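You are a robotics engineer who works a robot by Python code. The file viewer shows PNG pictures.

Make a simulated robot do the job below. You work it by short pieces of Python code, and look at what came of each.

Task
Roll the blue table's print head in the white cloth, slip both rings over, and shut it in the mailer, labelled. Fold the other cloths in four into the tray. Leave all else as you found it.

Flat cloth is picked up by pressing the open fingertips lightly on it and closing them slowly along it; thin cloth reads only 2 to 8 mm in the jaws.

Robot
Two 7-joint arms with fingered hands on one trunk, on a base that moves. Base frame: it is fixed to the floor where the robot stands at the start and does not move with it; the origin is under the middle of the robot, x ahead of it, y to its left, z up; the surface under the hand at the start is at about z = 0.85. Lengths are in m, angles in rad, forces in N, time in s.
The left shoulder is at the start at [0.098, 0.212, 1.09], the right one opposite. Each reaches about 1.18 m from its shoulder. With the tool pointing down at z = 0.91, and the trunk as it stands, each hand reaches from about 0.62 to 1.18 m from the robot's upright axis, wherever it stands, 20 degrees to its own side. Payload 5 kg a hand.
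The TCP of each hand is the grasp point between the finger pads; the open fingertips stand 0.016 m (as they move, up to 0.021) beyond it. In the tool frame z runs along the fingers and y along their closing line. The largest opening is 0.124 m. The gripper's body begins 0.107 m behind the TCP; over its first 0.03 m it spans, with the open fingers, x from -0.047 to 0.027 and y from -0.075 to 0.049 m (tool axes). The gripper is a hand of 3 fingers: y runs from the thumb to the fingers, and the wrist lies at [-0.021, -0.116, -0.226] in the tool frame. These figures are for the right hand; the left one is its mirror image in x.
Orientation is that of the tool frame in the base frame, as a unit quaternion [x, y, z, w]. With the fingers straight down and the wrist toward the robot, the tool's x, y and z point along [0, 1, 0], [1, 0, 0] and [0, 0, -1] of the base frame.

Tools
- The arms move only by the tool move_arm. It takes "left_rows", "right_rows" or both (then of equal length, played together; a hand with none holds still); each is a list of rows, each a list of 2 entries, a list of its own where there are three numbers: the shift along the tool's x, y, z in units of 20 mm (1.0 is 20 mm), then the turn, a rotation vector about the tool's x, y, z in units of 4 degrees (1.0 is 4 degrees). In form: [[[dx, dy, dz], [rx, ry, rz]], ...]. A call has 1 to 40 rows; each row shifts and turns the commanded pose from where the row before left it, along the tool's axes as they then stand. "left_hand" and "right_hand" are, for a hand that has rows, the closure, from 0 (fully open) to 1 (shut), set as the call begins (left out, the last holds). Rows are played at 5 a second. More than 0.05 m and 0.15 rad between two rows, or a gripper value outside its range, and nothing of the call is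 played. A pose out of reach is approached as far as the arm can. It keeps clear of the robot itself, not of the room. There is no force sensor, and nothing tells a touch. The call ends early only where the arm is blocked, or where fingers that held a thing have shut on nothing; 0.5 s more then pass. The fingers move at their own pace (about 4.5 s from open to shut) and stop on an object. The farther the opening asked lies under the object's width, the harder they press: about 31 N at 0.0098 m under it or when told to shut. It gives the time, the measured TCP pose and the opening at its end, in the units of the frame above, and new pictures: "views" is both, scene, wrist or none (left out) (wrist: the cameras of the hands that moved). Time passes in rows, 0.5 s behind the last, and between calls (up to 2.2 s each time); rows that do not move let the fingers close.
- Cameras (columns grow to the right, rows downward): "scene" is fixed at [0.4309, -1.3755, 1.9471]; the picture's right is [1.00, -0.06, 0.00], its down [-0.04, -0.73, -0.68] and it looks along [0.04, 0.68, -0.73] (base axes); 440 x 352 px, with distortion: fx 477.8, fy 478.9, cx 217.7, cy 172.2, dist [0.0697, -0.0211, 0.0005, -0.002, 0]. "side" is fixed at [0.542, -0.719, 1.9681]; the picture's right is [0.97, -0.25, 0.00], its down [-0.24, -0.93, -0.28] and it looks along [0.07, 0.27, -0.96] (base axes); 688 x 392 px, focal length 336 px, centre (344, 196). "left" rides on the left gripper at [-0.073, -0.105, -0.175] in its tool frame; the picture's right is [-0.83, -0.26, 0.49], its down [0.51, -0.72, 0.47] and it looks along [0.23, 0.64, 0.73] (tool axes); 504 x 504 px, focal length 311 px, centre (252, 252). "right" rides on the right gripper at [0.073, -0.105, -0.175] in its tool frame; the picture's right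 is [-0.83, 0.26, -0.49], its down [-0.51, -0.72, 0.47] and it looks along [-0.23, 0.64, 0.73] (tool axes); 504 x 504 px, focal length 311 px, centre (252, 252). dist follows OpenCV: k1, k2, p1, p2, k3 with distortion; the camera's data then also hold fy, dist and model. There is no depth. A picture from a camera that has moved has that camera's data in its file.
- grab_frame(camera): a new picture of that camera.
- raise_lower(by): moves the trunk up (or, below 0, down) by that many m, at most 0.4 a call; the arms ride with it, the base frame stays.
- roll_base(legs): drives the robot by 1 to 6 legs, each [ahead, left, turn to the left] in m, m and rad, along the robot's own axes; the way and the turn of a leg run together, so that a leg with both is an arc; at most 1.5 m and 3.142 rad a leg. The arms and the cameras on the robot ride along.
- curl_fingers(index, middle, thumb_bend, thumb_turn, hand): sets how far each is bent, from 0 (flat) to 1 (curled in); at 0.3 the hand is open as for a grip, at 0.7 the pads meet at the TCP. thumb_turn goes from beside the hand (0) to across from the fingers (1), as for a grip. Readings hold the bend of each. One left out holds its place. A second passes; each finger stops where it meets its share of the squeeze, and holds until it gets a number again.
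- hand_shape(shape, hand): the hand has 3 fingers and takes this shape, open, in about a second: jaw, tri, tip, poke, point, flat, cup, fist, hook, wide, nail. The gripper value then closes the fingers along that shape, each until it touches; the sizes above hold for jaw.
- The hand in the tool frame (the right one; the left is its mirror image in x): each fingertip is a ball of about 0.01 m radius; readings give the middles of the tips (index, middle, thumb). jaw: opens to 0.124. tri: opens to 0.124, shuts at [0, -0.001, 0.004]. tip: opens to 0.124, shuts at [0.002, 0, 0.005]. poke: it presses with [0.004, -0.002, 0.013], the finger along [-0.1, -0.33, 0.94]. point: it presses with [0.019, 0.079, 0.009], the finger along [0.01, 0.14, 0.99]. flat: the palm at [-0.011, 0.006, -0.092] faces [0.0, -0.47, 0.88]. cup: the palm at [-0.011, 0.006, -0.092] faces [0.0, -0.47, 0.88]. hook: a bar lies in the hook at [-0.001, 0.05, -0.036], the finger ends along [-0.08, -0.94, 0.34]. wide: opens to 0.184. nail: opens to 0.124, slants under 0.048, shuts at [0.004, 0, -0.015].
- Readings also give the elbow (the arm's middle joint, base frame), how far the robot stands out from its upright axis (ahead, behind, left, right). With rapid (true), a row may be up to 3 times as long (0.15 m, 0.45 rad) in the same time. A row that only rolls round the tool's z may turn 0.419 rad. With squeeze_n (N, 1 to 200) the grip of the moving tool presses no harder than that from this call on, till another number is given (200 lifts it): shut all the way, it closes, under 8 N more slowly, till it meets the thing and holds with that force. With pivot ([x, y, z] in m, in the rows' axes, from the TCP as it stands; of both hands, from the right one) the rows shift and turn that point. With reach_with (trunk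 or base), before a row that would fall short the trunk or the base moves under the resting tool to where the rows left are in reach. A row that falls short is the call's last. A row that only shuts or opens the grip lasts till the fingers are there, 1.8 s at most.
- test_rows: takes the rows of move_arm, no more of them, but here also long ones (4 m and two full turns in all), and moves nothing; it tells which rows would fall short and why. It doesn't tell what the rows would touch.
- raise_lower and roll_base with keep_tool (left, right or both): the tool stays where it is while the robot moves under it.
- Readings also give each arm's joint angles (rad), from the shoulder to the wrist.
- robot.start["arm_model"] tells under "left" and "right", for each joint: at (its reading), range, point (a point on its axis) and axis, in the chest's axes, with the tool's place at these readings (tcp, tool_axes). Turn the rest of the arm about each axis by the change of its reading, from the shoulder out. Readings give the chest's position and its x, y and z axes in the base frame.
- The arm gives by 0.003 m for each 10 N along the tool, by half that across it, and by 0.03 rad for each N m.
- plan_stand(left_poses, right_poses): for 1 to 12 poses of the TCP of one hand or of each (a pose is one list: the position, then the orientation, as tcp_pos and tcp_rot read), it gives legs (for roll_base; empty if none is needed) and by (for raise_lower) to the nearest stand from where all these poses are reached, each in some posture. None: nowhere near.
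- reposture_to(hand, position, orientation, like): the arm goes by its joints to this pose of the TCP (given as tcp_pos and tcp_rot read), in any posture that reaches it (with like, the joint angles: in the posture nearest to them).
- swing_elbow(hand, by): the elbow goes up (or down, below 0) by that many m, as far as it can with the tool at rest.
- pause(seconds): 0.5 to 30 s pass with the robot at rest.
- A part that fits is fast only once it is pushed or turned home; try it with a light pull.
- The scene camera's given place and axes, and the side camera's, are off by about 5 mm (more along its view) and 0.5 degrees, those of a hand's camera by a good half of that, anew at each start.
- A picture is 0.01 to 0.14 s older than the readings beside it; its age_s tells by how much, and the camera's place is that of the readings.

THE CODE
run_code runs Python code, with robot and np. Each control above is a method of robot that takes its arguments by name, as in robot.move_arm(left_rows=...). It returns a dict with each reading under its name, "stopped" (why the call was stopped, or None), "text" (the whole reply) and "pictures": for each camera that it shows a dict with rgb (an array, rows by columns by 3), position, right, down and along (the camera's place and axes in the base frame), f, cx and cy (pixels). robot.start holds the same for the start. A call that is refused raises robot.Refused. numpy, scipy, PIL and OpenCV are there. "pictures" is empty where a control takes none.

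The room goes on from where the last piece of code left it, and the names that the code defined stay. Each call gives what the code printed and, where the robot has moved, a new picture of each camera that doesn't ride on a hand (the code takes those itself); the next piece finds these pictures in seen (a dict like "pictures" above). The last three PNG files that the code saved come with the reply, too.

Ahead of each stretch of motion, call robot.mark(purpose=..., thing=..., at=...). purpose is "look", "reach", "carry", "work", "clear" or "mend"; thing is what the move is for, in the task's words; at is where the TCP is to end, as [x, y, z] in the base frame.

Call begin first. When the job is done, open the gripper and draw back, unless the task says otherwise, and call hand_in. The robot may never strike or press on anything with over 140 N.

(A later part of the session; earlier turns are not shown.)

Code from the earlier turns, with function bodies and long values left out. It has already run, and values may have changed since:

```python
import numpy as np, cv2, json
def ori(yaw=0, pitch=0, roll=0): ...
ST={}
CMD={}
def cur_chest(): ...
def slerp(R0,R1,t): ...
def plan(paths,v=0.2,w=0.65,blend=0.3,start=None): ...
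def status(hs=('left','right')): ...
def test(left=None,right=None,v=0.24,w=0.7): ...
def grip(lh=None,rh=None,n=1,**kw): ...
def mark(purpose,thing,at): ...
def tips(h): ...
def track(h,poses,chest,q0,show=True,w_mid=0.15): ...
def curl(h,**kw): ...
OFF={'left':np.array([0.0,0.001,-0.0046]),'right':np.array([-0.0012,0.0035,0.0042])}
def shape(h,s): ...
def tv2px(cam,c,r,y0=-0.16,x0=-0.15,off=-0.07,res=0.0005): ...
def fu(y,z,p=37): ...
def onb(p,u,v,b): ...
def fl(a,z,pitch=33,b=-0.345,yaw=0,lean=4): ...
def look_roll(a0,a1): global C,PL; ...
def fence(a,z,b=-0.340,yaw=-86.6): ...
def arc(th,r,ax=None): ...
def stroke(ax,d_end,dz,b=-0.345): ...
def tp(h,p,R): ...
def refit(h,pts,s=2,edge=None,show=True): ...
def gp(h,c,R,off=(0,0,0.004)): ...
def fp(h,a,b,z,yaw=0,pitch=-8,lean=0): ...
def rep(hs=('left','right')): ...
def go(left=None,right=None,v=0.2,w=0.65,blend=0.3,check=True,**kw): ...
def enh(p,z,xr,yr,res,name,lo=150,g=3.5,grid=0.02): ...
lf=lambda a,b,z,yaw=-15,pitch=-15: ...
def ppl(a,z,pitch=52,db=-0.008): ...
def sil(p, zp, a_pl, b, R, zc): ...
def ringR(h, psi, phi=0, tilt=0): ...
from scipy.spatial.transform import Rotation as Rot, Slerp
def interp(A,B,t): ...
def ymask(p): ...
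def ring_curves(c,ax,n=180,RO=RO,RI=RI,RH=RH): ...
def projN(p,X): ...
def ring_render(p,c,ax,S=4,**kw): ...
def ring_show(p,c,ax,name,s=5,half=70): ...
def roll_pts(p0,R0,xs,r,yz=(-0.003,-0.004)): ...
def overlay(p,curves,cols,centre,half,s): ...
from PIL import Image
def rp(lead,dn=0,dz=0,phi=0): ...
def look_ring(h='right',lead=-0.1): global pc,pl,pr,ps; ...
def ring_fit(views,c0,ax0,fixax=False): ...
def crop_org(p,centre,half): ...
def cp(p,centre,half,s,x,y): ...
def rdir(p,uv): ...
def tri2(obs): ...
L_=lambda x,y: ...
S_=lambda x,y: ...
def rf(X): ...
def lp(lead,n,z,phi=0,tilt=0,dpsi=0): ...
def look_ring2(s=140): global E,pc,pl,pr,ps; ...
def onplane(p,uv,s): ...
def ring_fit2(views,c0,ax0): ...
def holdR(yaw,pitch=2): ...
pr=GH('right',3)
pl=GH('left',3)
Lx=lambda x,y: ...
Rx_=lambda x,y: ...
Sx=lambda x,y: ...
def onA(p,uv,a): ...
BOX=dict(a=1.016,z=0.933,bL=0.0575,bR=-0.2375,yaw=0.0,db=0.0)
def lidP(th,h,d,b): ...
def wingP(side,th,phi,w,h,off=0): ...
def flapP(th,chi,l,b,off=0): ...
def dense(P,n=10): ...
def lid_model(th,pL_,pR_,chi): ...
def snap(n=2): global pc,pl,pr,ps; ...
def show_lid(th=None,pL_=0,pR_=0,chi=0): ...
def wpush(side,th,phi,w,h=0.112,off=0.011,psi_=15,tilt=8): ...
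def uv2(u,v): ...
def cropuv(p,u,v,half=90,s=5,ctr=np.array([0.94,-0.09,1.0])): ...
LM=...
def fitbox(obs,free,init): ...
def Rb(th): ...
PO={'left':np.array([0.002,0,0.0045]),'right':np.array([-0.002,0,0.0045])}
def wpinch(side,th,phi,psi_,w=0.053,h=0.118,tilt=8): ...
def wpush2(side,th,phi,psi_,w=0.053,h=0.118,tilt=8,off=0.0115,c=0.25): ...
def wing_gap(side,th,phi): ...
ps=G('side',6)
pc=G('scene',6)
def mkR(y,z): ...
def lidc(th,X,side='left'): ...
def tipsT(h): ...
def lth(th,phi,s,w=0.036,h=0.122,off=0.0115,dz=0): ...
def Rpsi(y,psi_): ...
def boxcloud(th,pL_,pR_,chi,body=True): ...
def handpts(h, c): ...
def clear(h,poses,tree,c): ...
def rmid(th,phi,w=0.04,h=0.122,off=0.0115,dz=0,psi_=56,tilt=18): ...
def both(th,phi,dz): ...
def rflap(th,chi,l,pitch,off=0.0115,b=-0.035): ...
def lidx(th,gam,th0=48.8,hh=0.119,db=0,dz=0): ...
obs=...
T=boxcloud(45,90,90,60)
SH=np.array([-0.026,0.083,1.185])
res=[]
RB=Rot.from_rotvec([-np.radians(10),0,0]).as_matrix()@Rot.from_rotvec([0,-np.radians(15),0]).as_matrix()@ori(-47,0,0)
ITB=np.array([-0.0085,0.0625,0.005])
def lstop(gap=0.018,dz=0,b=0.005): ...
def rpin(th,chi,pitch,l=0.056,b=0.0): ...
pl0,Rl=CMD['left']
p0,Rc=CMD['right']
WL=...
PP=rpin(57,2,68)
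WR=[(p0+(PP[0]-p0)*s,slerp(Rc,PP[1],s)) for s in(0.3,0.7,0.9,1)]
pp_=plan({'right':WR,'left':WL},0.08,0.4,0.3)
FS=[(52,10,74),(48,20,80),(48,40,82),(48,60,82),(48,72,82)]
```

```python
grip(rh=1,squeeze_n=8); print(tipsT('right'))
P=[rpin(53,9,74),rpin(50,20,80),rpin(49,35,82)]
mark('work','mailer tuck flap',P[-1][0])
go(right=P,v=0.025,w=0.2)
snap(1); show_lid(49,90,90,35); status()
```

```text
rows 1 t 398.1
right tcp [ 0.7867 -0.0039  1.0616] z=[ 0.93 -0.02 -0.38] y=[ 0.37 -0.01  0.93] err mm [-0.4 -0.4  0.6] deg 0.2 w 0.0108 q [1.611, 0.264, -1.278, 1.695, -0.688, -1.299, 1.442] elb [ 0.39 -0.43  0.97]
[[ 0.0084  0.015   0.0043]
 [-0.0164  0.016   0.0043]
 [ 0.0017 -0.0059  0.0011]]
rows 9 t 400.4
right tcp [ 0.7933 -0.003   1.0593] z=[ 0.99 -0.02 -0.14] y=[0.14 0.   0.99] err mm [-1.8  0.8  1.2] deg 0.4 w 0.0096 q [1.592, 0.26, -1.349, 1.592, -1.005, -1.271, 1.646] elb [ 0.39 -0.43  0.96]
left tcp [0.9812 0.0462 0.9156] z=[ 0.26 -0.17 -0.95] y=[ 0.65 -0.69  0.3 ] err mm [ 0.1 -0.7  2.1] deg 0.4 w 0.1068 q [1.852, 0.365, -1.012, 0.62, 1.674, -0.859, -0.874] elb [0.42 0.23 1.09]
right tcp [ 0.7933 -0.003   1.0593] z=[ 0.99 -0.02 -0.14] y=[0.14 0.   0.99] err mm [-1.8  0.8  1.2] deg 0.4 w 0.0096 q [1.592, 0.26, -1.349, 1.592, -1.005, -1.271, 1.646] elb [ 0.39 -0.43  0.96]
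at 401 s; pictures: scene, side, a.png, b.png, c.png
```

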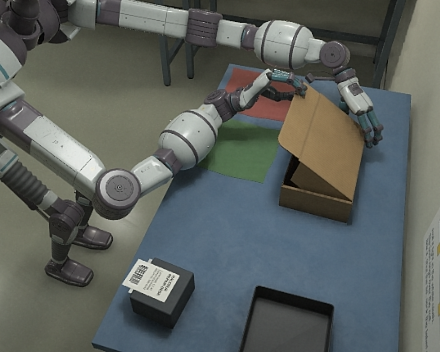

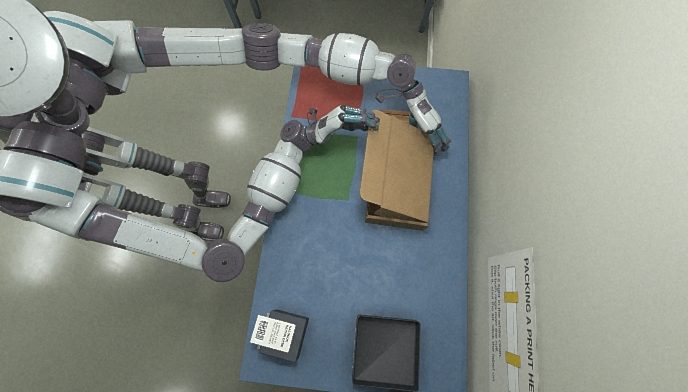

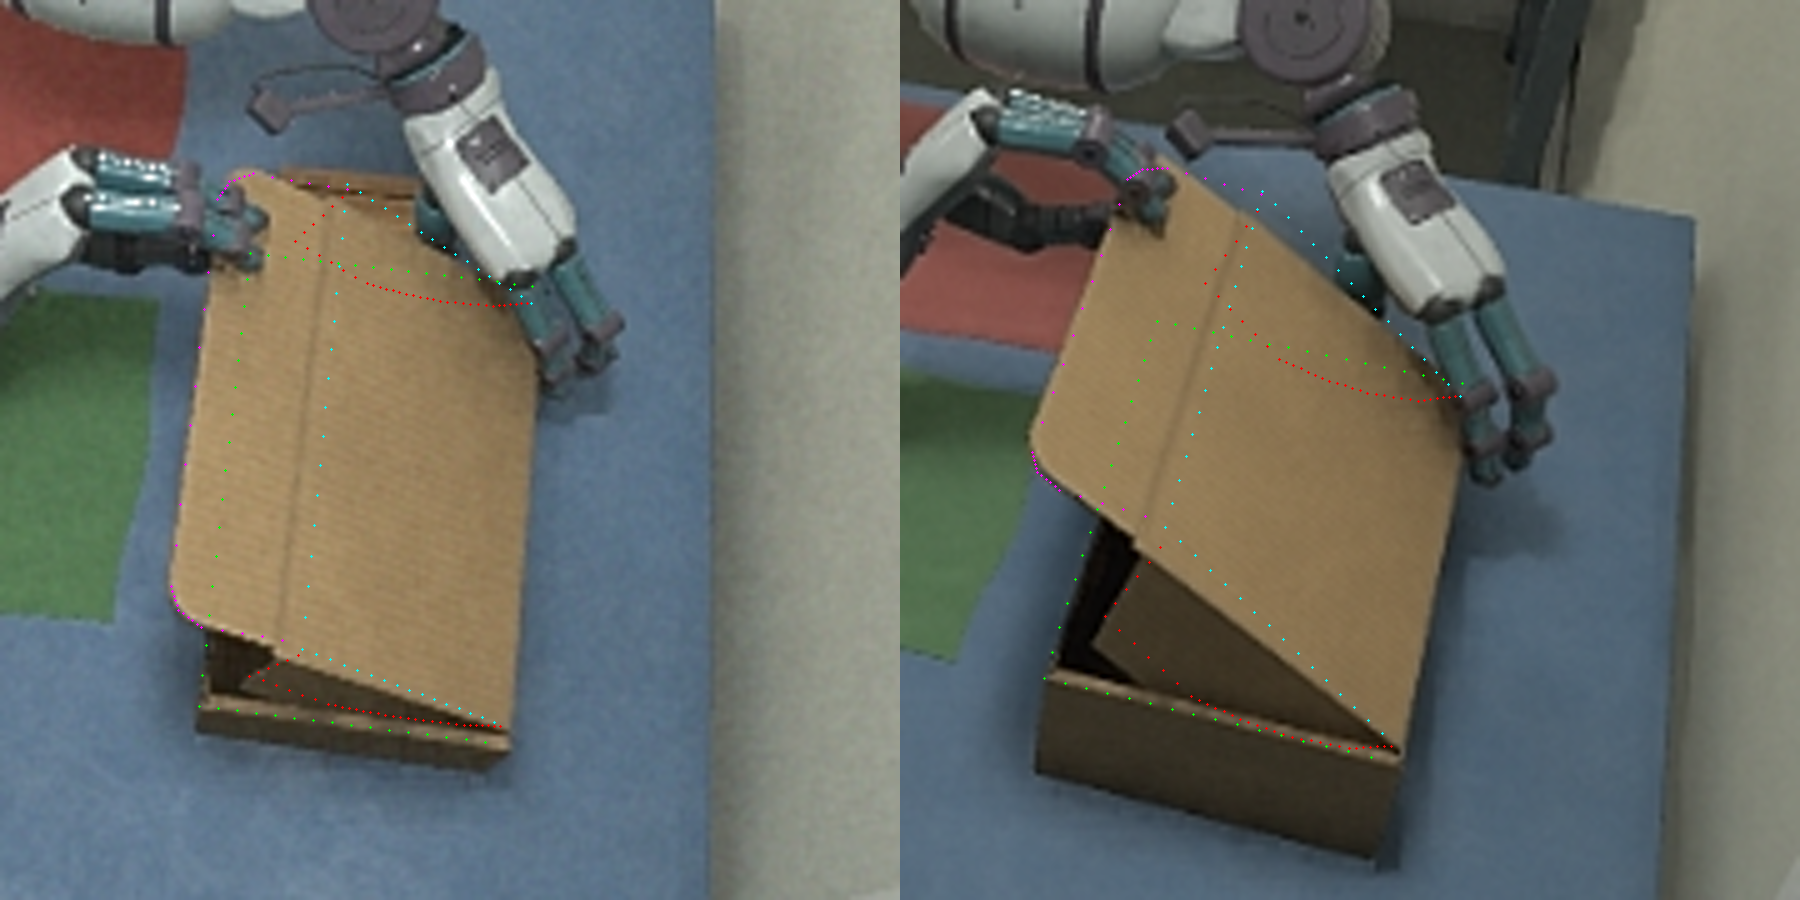

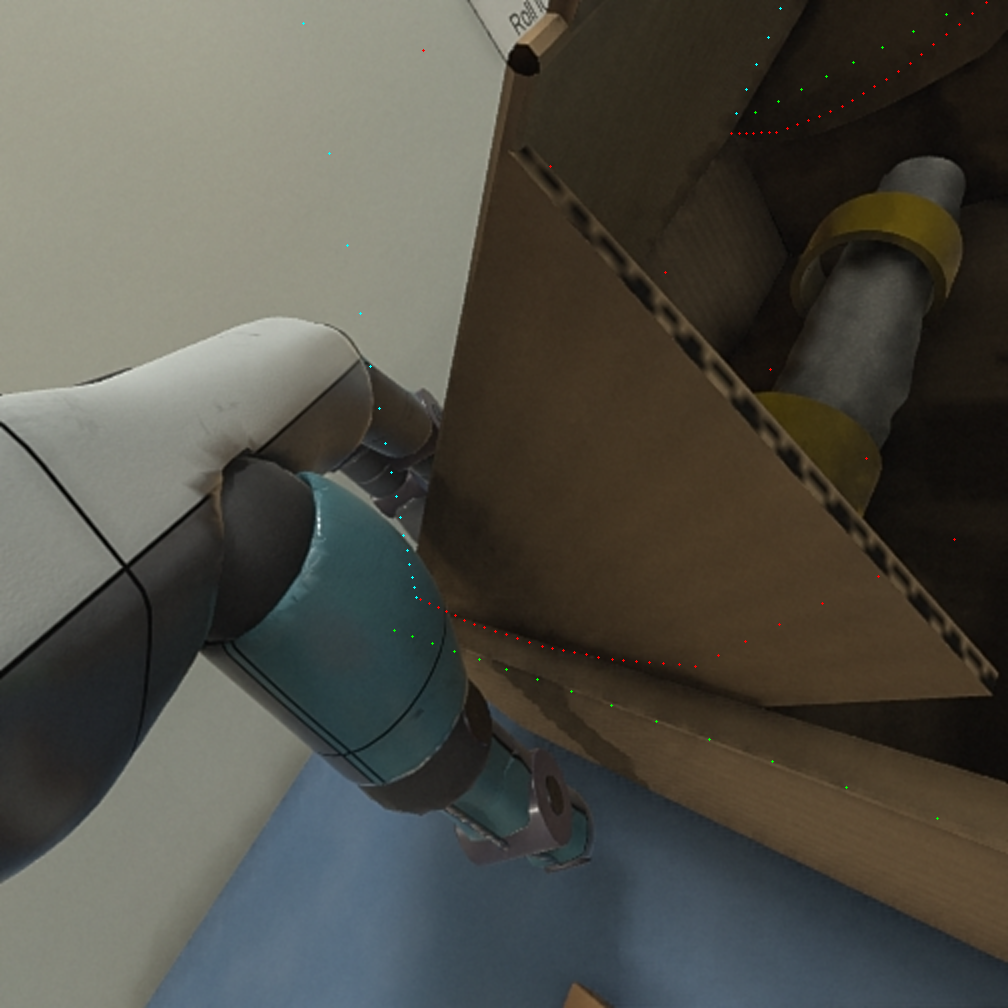

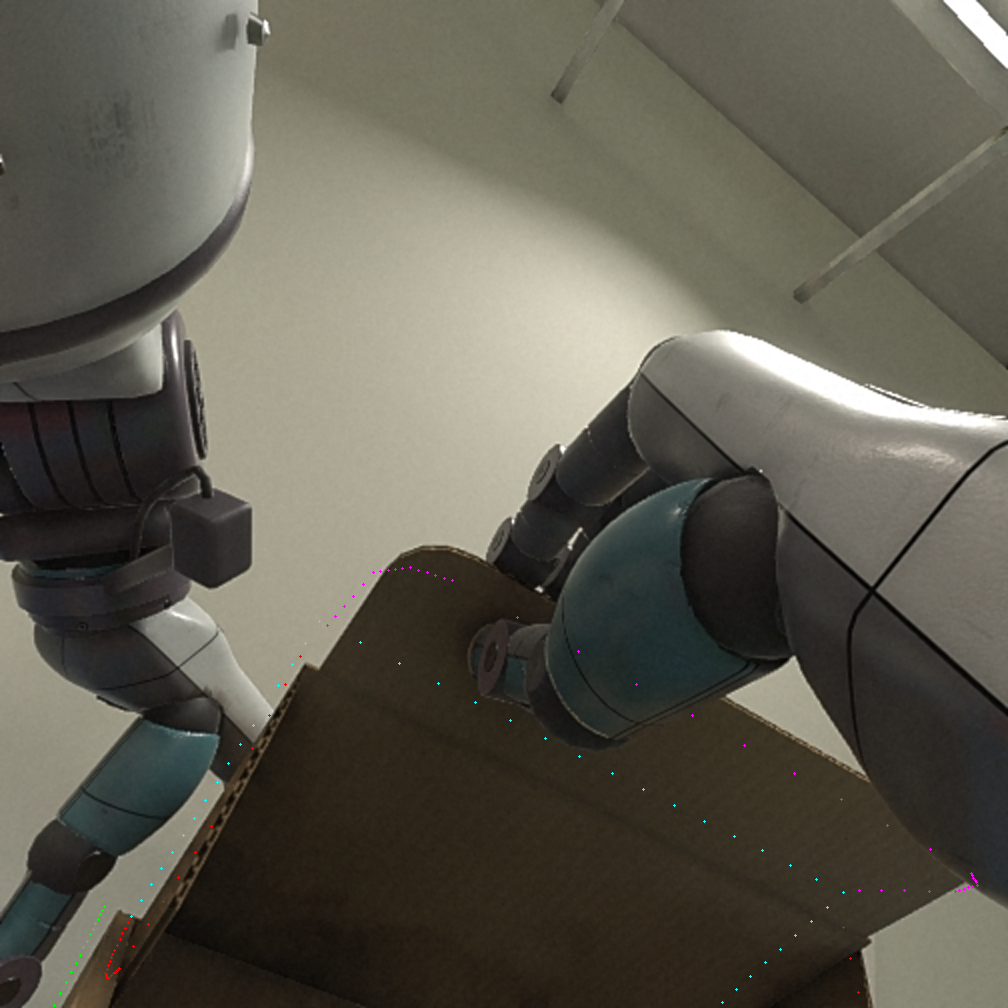

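```python
snap(4)
obs=[(ps,'lL',cropuv(ps,321,202)),(ps,'lR',cropuv(ps,274,654)),(pc,'lL',cropuv(pc,1238-900,207)),(pc,'lR',cropuv(pc,1135-900,546)),(pc,'bR',cropuv(pc,1035-900,770)),(pc,'bRr',cropuv(pc,1375-900,856)),(pc,'oR',cropuv(pc,1400-900,767)),(ps,'oR',cropuv(ps,509,748)),(ps,'cR',cropuv(ps,202,706))]
f=fitbox(obs,['a','db','yaw','th'],dict(th=56))
BOX.update({k:f[k] for k in('a','db','yaw')})
cur=[lid_model(f['th'],90,90,c)[3] for c in(0,10,20)]+[lid_model(f['th'],90,90,0)[2]]
cols=[(255,0,0),(0,255,0),(0,0,255),(0,255,255)]
Image.fromarray(np.hstack([overlay(pc,cur,cols,np.array([0.82,-0.2,1.04]),40,11),overlay(ps,cur,cols,np.array([0.82,-0.2,1.04]),40,11)])).save('a.png')
Image.fromarray(overlay(pr,cur,cols,np.array([0.82,-0.1,1.04]),252,2)).save('b.png')
print(np.round(lidc(f['th'],np.array(tips('right'))+OFF['right']),4)); print(ST['right_bend'])
```

```text
{'a': np.float64(0.9976), 'db': np.float64(-0.0051), 'yaw': np.float64(-1.4905), 'th': np.float64(56.3039)} res mm [ 1.3 -2.4  1.   0.2 -0.6  3.6  0.6  0.7 -1.4  2.1 -3.1  1.9  0.6 -2.5
  1.1 -1.9 -0.2 -0.4]
[[ 0.2489 -0.0101 -0.0463]
 [ 0.2491 -0.0105 -0.0706]
 [ 0.2427  0.0101 -0.0531]]
[0.67, 0.67, 0.73, 1.0]
at 401 s; pictures: a.png, b.png
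```

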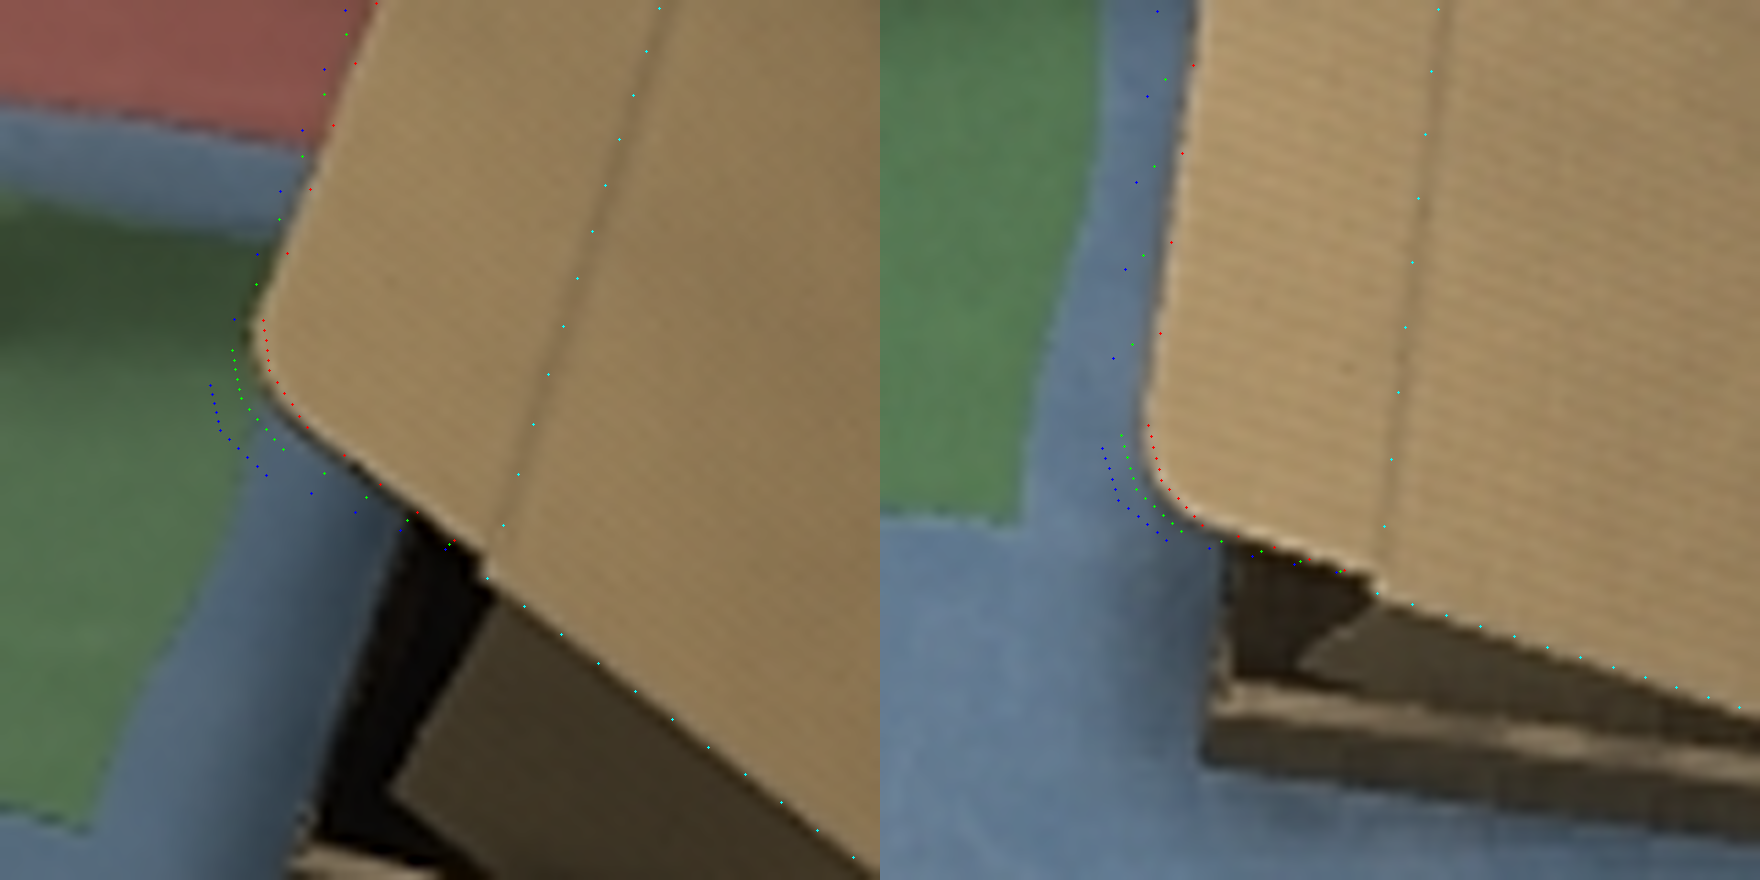

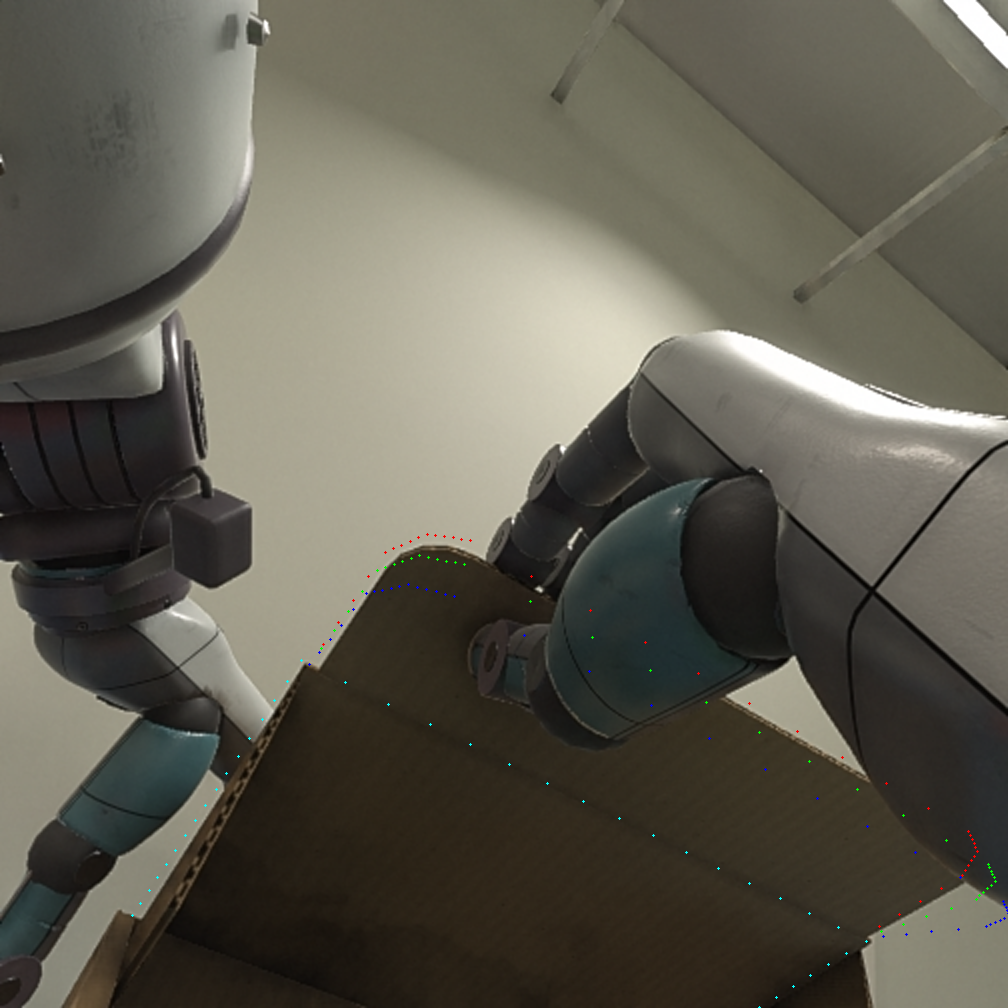

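```python
grip(rh=1,squeeze_n=20); print(tipsT('right'),ST['right_bend'])
snap(2)
def show_flap(th,chis):
    cur=[lid_model(th,90,90,c)[3] for c in chis]+[lid_model(th,90,90,0)[2],lid_model(th,90,90,0)[4]]
    cols=[(255,0,0),(0,255,0),(0,0,255)][:len(chis)]+[(0,255,255),(255,255,0)]
    Image.fromarray(np.hstack([overlay(pc,cur,cols,np.array([0.88,-0.09,0.98]),75,6),overlay(ps,cur,cols,np.array([0.88,-0.09,0.98]),75,6)])).save('a.png')
    def sf(p): return [X[[ (x-p['position'])@p['along']>0.03 for x in X]] for X in cur]
    for p,n in((pl,'b.png'),(pr,'c.png')):
        k=[(X,c) for X,c in zip(sf(p),cols) if len(X)]
        Image.fromarray(overlay(p,[a for a,b in k],[b for a,b in k],np.array([0.9,-0.05,1.0]),252,2)).save(n)
show_flap(53,(10,20,30)); status()
```

```text
rows 1 t 401.1
right tcp [ 0.7937 -0.0031  1.0592] z=[ 0.99 -0.02 -0.14] y=[0.14 0.   0.99] err mm [-1.4  0.6  1.1] deg 0.3 w 0.0092 q [1.592, 0.26, -1.349, 1.592, -1.004, -1.271, 1.644] elb [ 0.39 -0.43  0.96]
[[ 0.0085  0.0143  0.004 ]
 [-0.016   0.0142  0.0037]
 [ 0.001  -0.0052  0.0008]] [0.68, 0.68, 0.73, 1.0]
left tcp [0.9815 0.0461 0.9155] z=[ 0.26 -0.17 -0.95] y=[ 0.65 -0.69  0.3 ] err mm [ 0.3 -0.8  2. ] deg 0.4 w 0.1068 q [1.852, 0.365, -1.012, 0.621, 1.674, -0.859, -0.874] elb [0.42 0.23 1.09]
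right tcp [ 0.7937 -0.0031  1.0592] z=[ 0.99 -0.02 -0.14] y=[0.14 0.   0.99] err mm [-1.4  0.6  1.1] deg 0.3 w 0.0092 q [1.592, 0.26, -1.349, 1.592, -1.004, -1.271, 1.644] elb [ 0.39 -0.43  0.96]
at 401 s; pictures: scene, side, a.png, b.png, c.png
```

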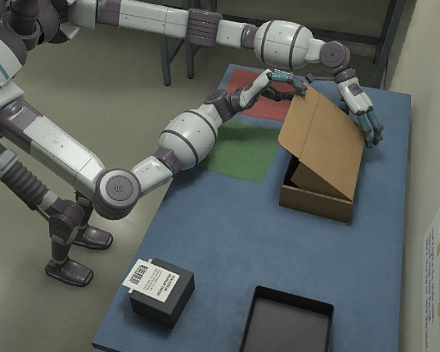

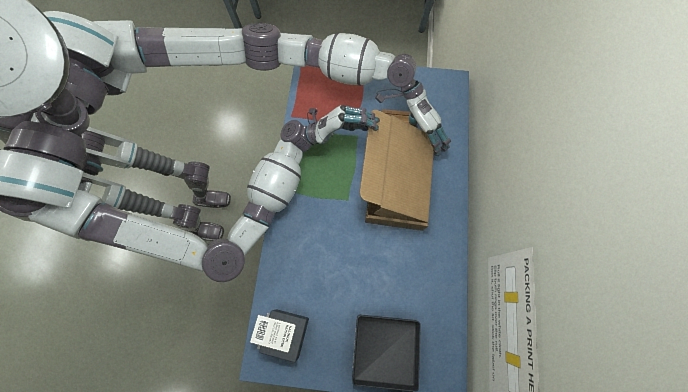

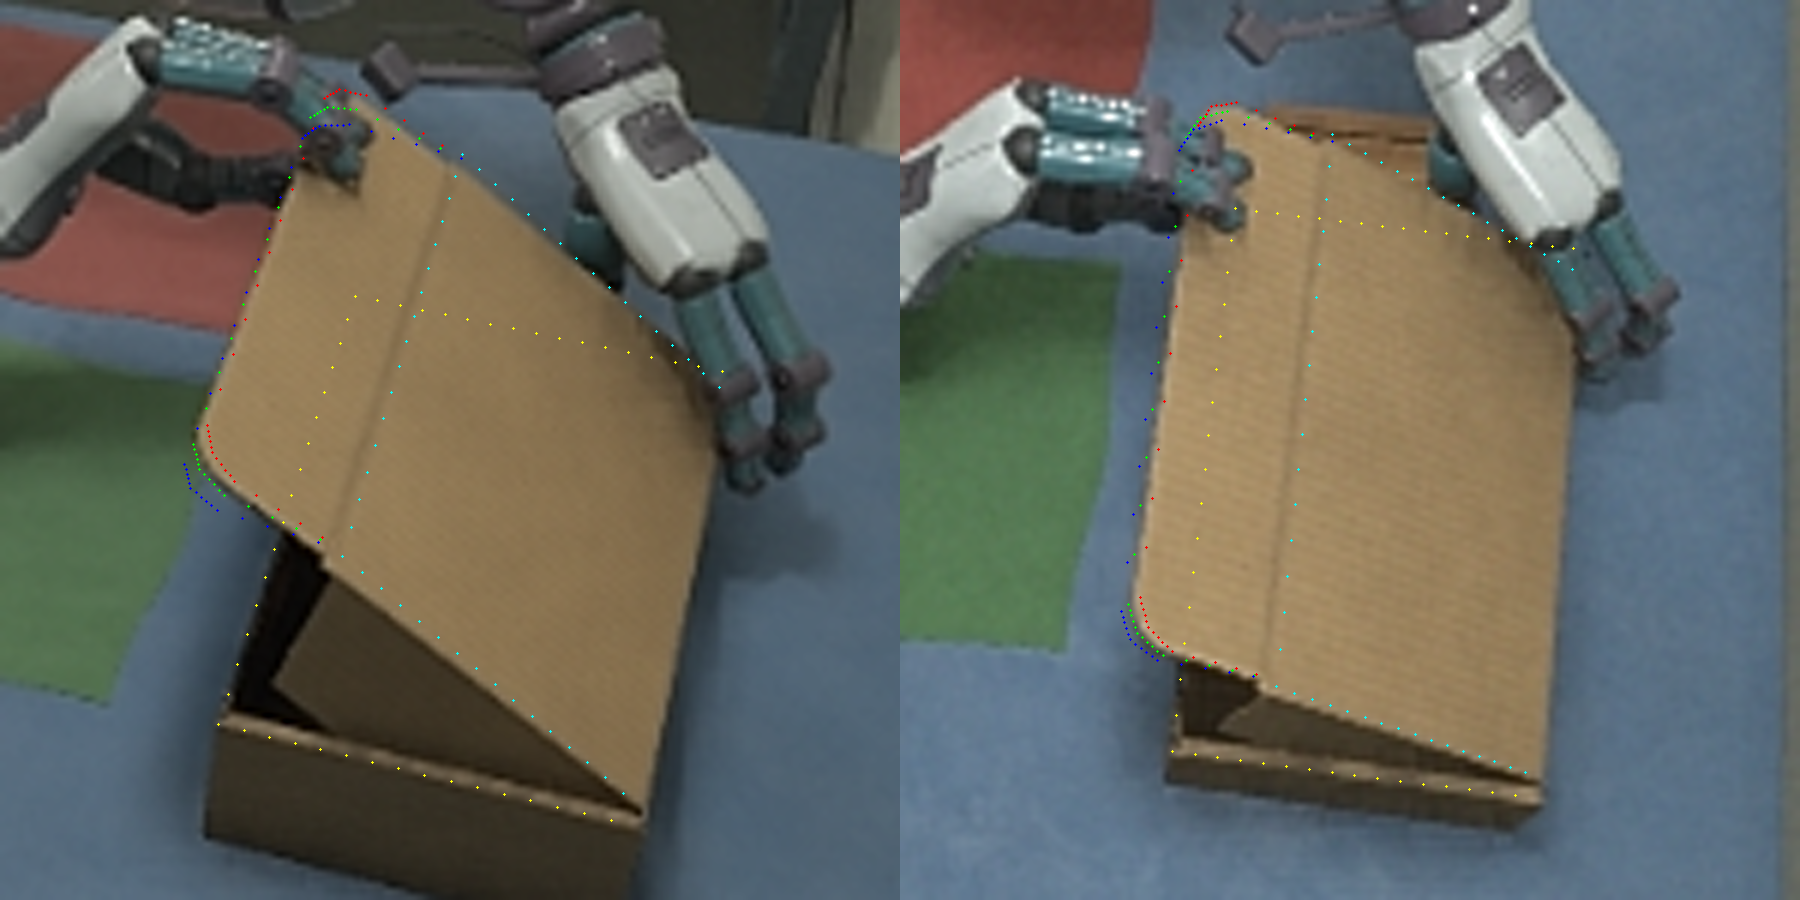

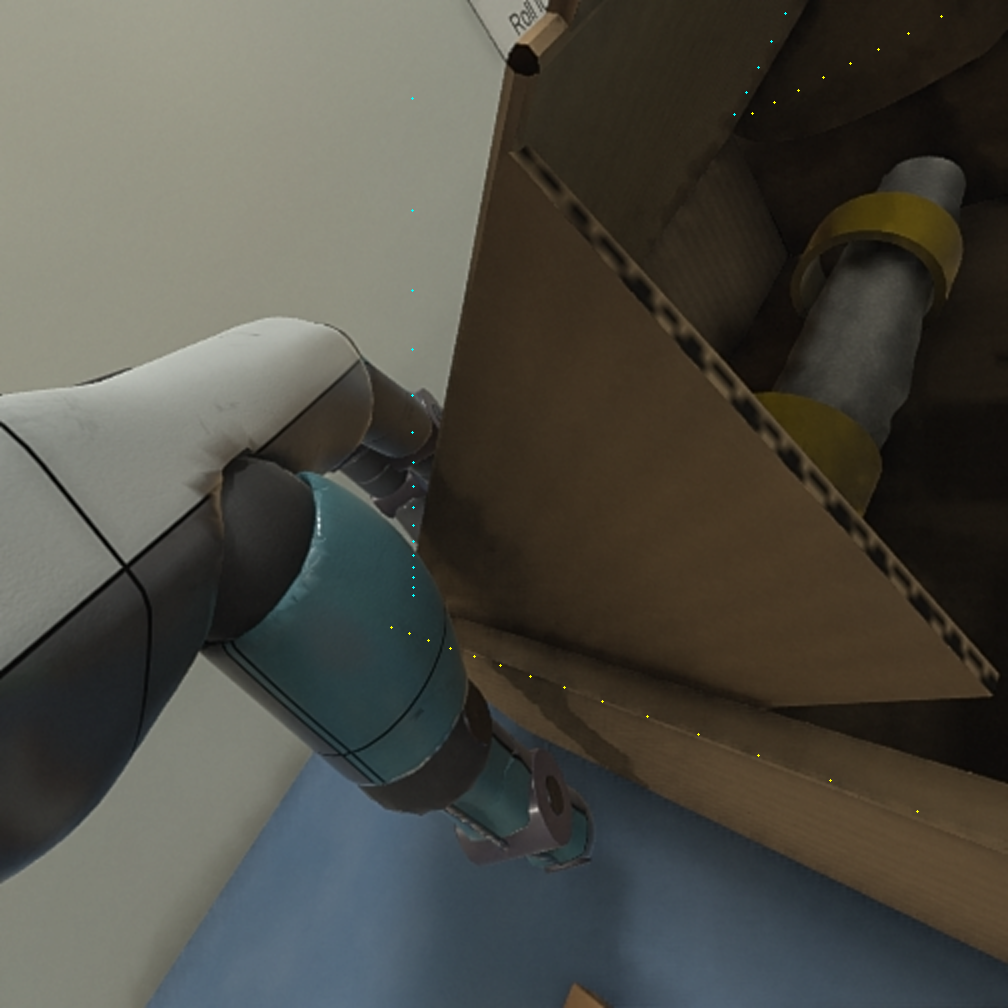

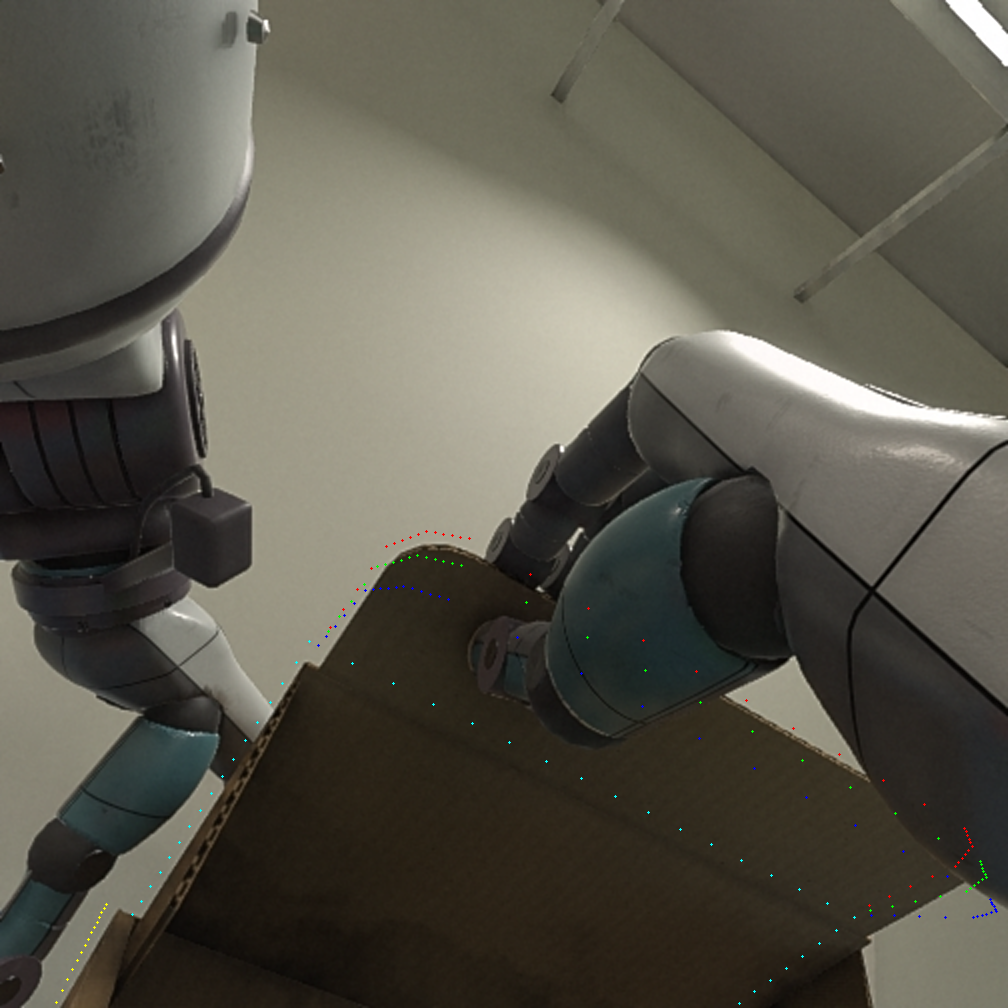

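```python
curl('right',thumb_bend=0.52)
TT=np.array(tipsT('right'))[2]
def ranv(th,chi,l,pitch,off=-0.0115,b=0.0): return gp('right',flapP(th,chi,l,b,off),ori(BOX['yaw'],pitch,0),TT)
P=[ranv(56,4,0.040,82,off=-0.014)]
print(np.round(P[0][0]-CMD['right'][0],4))
mark('work','mailer tuck flap',P[0][0])
go(right=P,v=0.04,w=0.2)
snap(1); show_flap(54,(0,10,20)); print(np.round(lidc(54,np.array(tips('right'))+OFF['right']),4))
```

```text
right curl None [0.68, 0.67, 0.59, 1.0] [[0.0088, 0.0148, 0.0042], [-0.0166, 0.0149, 0.0046], [-0.0034, -0.0386, 0.003]] 0.04
[0.0093 0.0012 0.0216]
rows 5 t 403.7
right tcp [ 0.8044 -0.0029  1.08  ] z=[ 0.99 -0.02 -0.14] y=[0.14 0.   0.99] err mm [ 0.  -0.3  0.2] deg 0.4 w 0.0398 q [1.625, 0.255, -1.337, 1.583, -0.969, -1.257, 1.63] elb [ 0.39 -0.43  0.97]
[[ 0.2524 -0.0216 -0.0453]
 [ 0.2523 -0.0221 -0.071 ]
 [ 0.2284  0.0245 -0.058 ]]
at 404 s; pictures: scene, side, a.png, b.png, c.png
```

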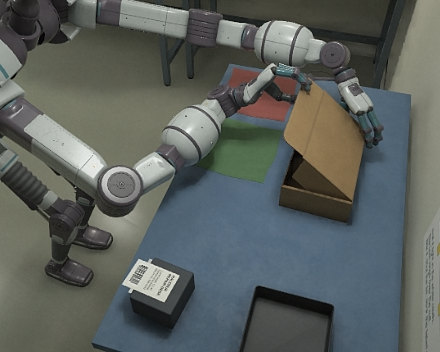

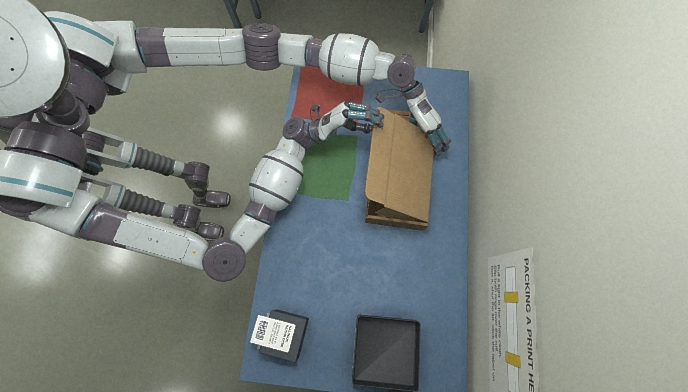

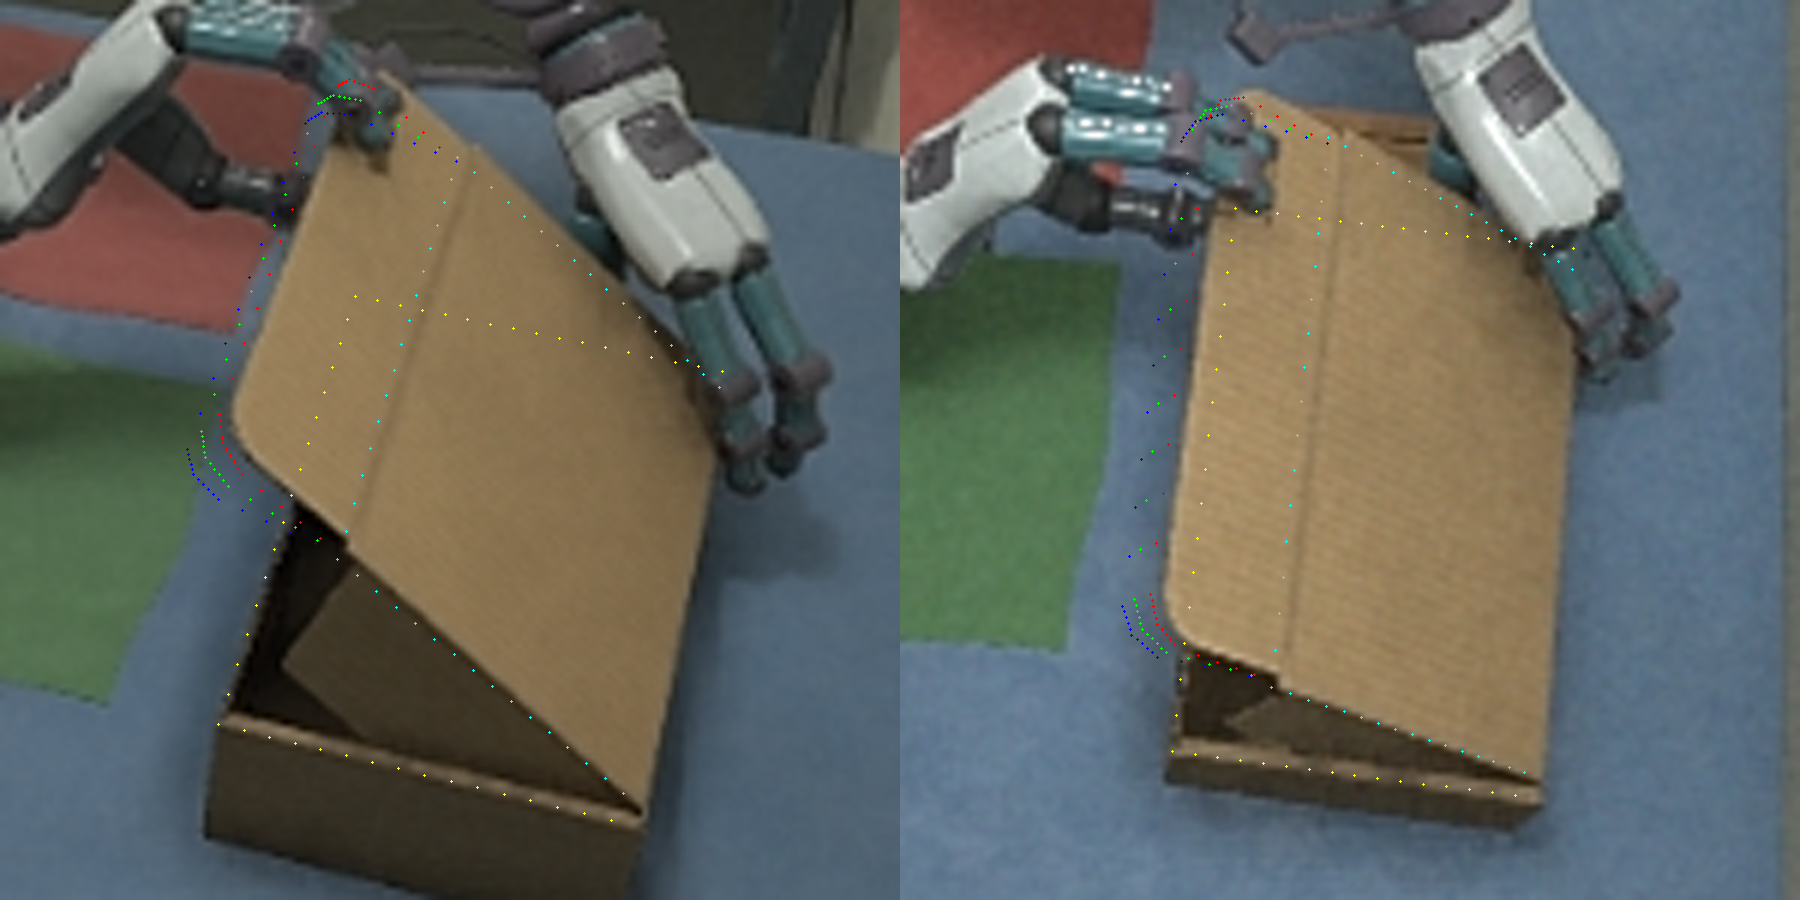

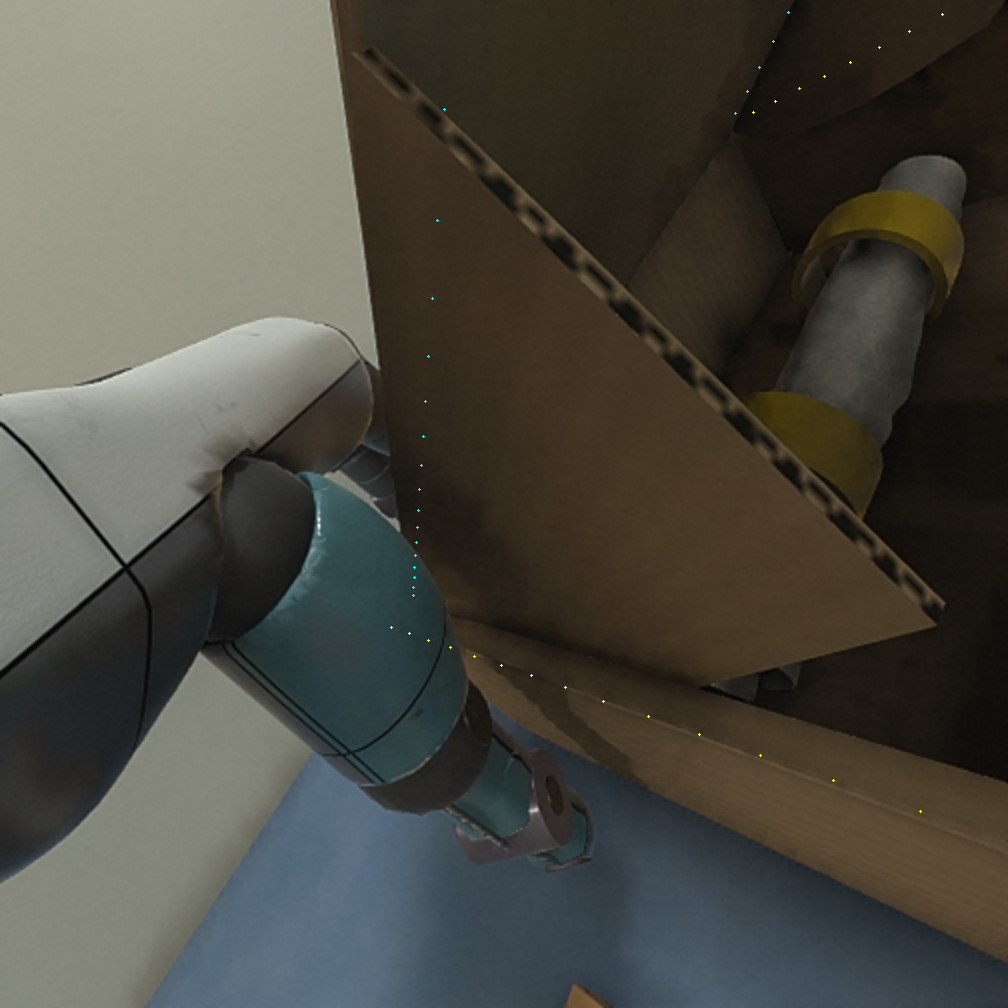

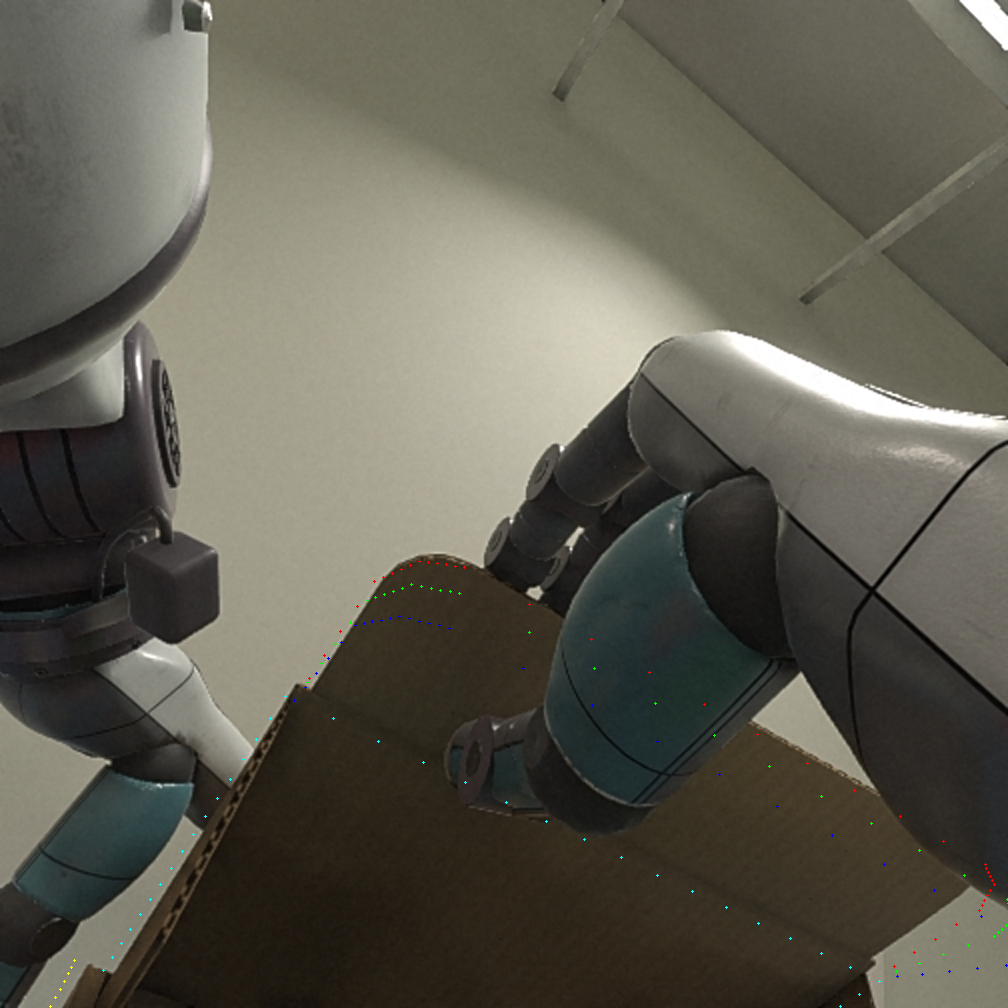

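```python
curl('right',index=0.81,middle=0.81)
snap(1); show_flap(52,(10,20,30)); print(np.round(lidc(52,np.array(tips('right'))+OFF['right']),4)); status()
```

```text
right curl None [0.78, 0.78, 0.6, 1.0] [[0.0074, -0.0127, -0.0104], [-0.0138, -0.0118, -0.013], [-0.003, -0.0403, 0.0029]] 0.0178
[[ 0.2515  0.0169 -0.047 ]
 [ 0.2542  0.0172 -0.0682]
 [ 0.2263  0.0341 -0.0575]]
left tcp [0.9818 0.0464 0.9146] z=[ 0.26 -0.17 -0.95] y=[ 0.65 -0.69  0.3 ] err mm [ 0.6 -0.5  1.1] deg 0.4 w 0.1068 q [1.852, 0.367, -1.012, 0.621, 1.674, -0.859, -0.873] elb [0.42 0.23 1.09]
right tcp [ 0.8046 -0.0028  1.0797] z=[ 0.99 -0.02 -0.14] y=[0.14 0.   0.99] err mm [ 0.3 -0.2 -0.1] deg 0.4 w 0.0178 q [1.623, 0.255, -1.337, 1.581, -0.97, -1.257, 1.632] elb [ 0.39 -0.43  0.97]
at 405 s; pictures: scene, side, a.png, b.png, c.png
```

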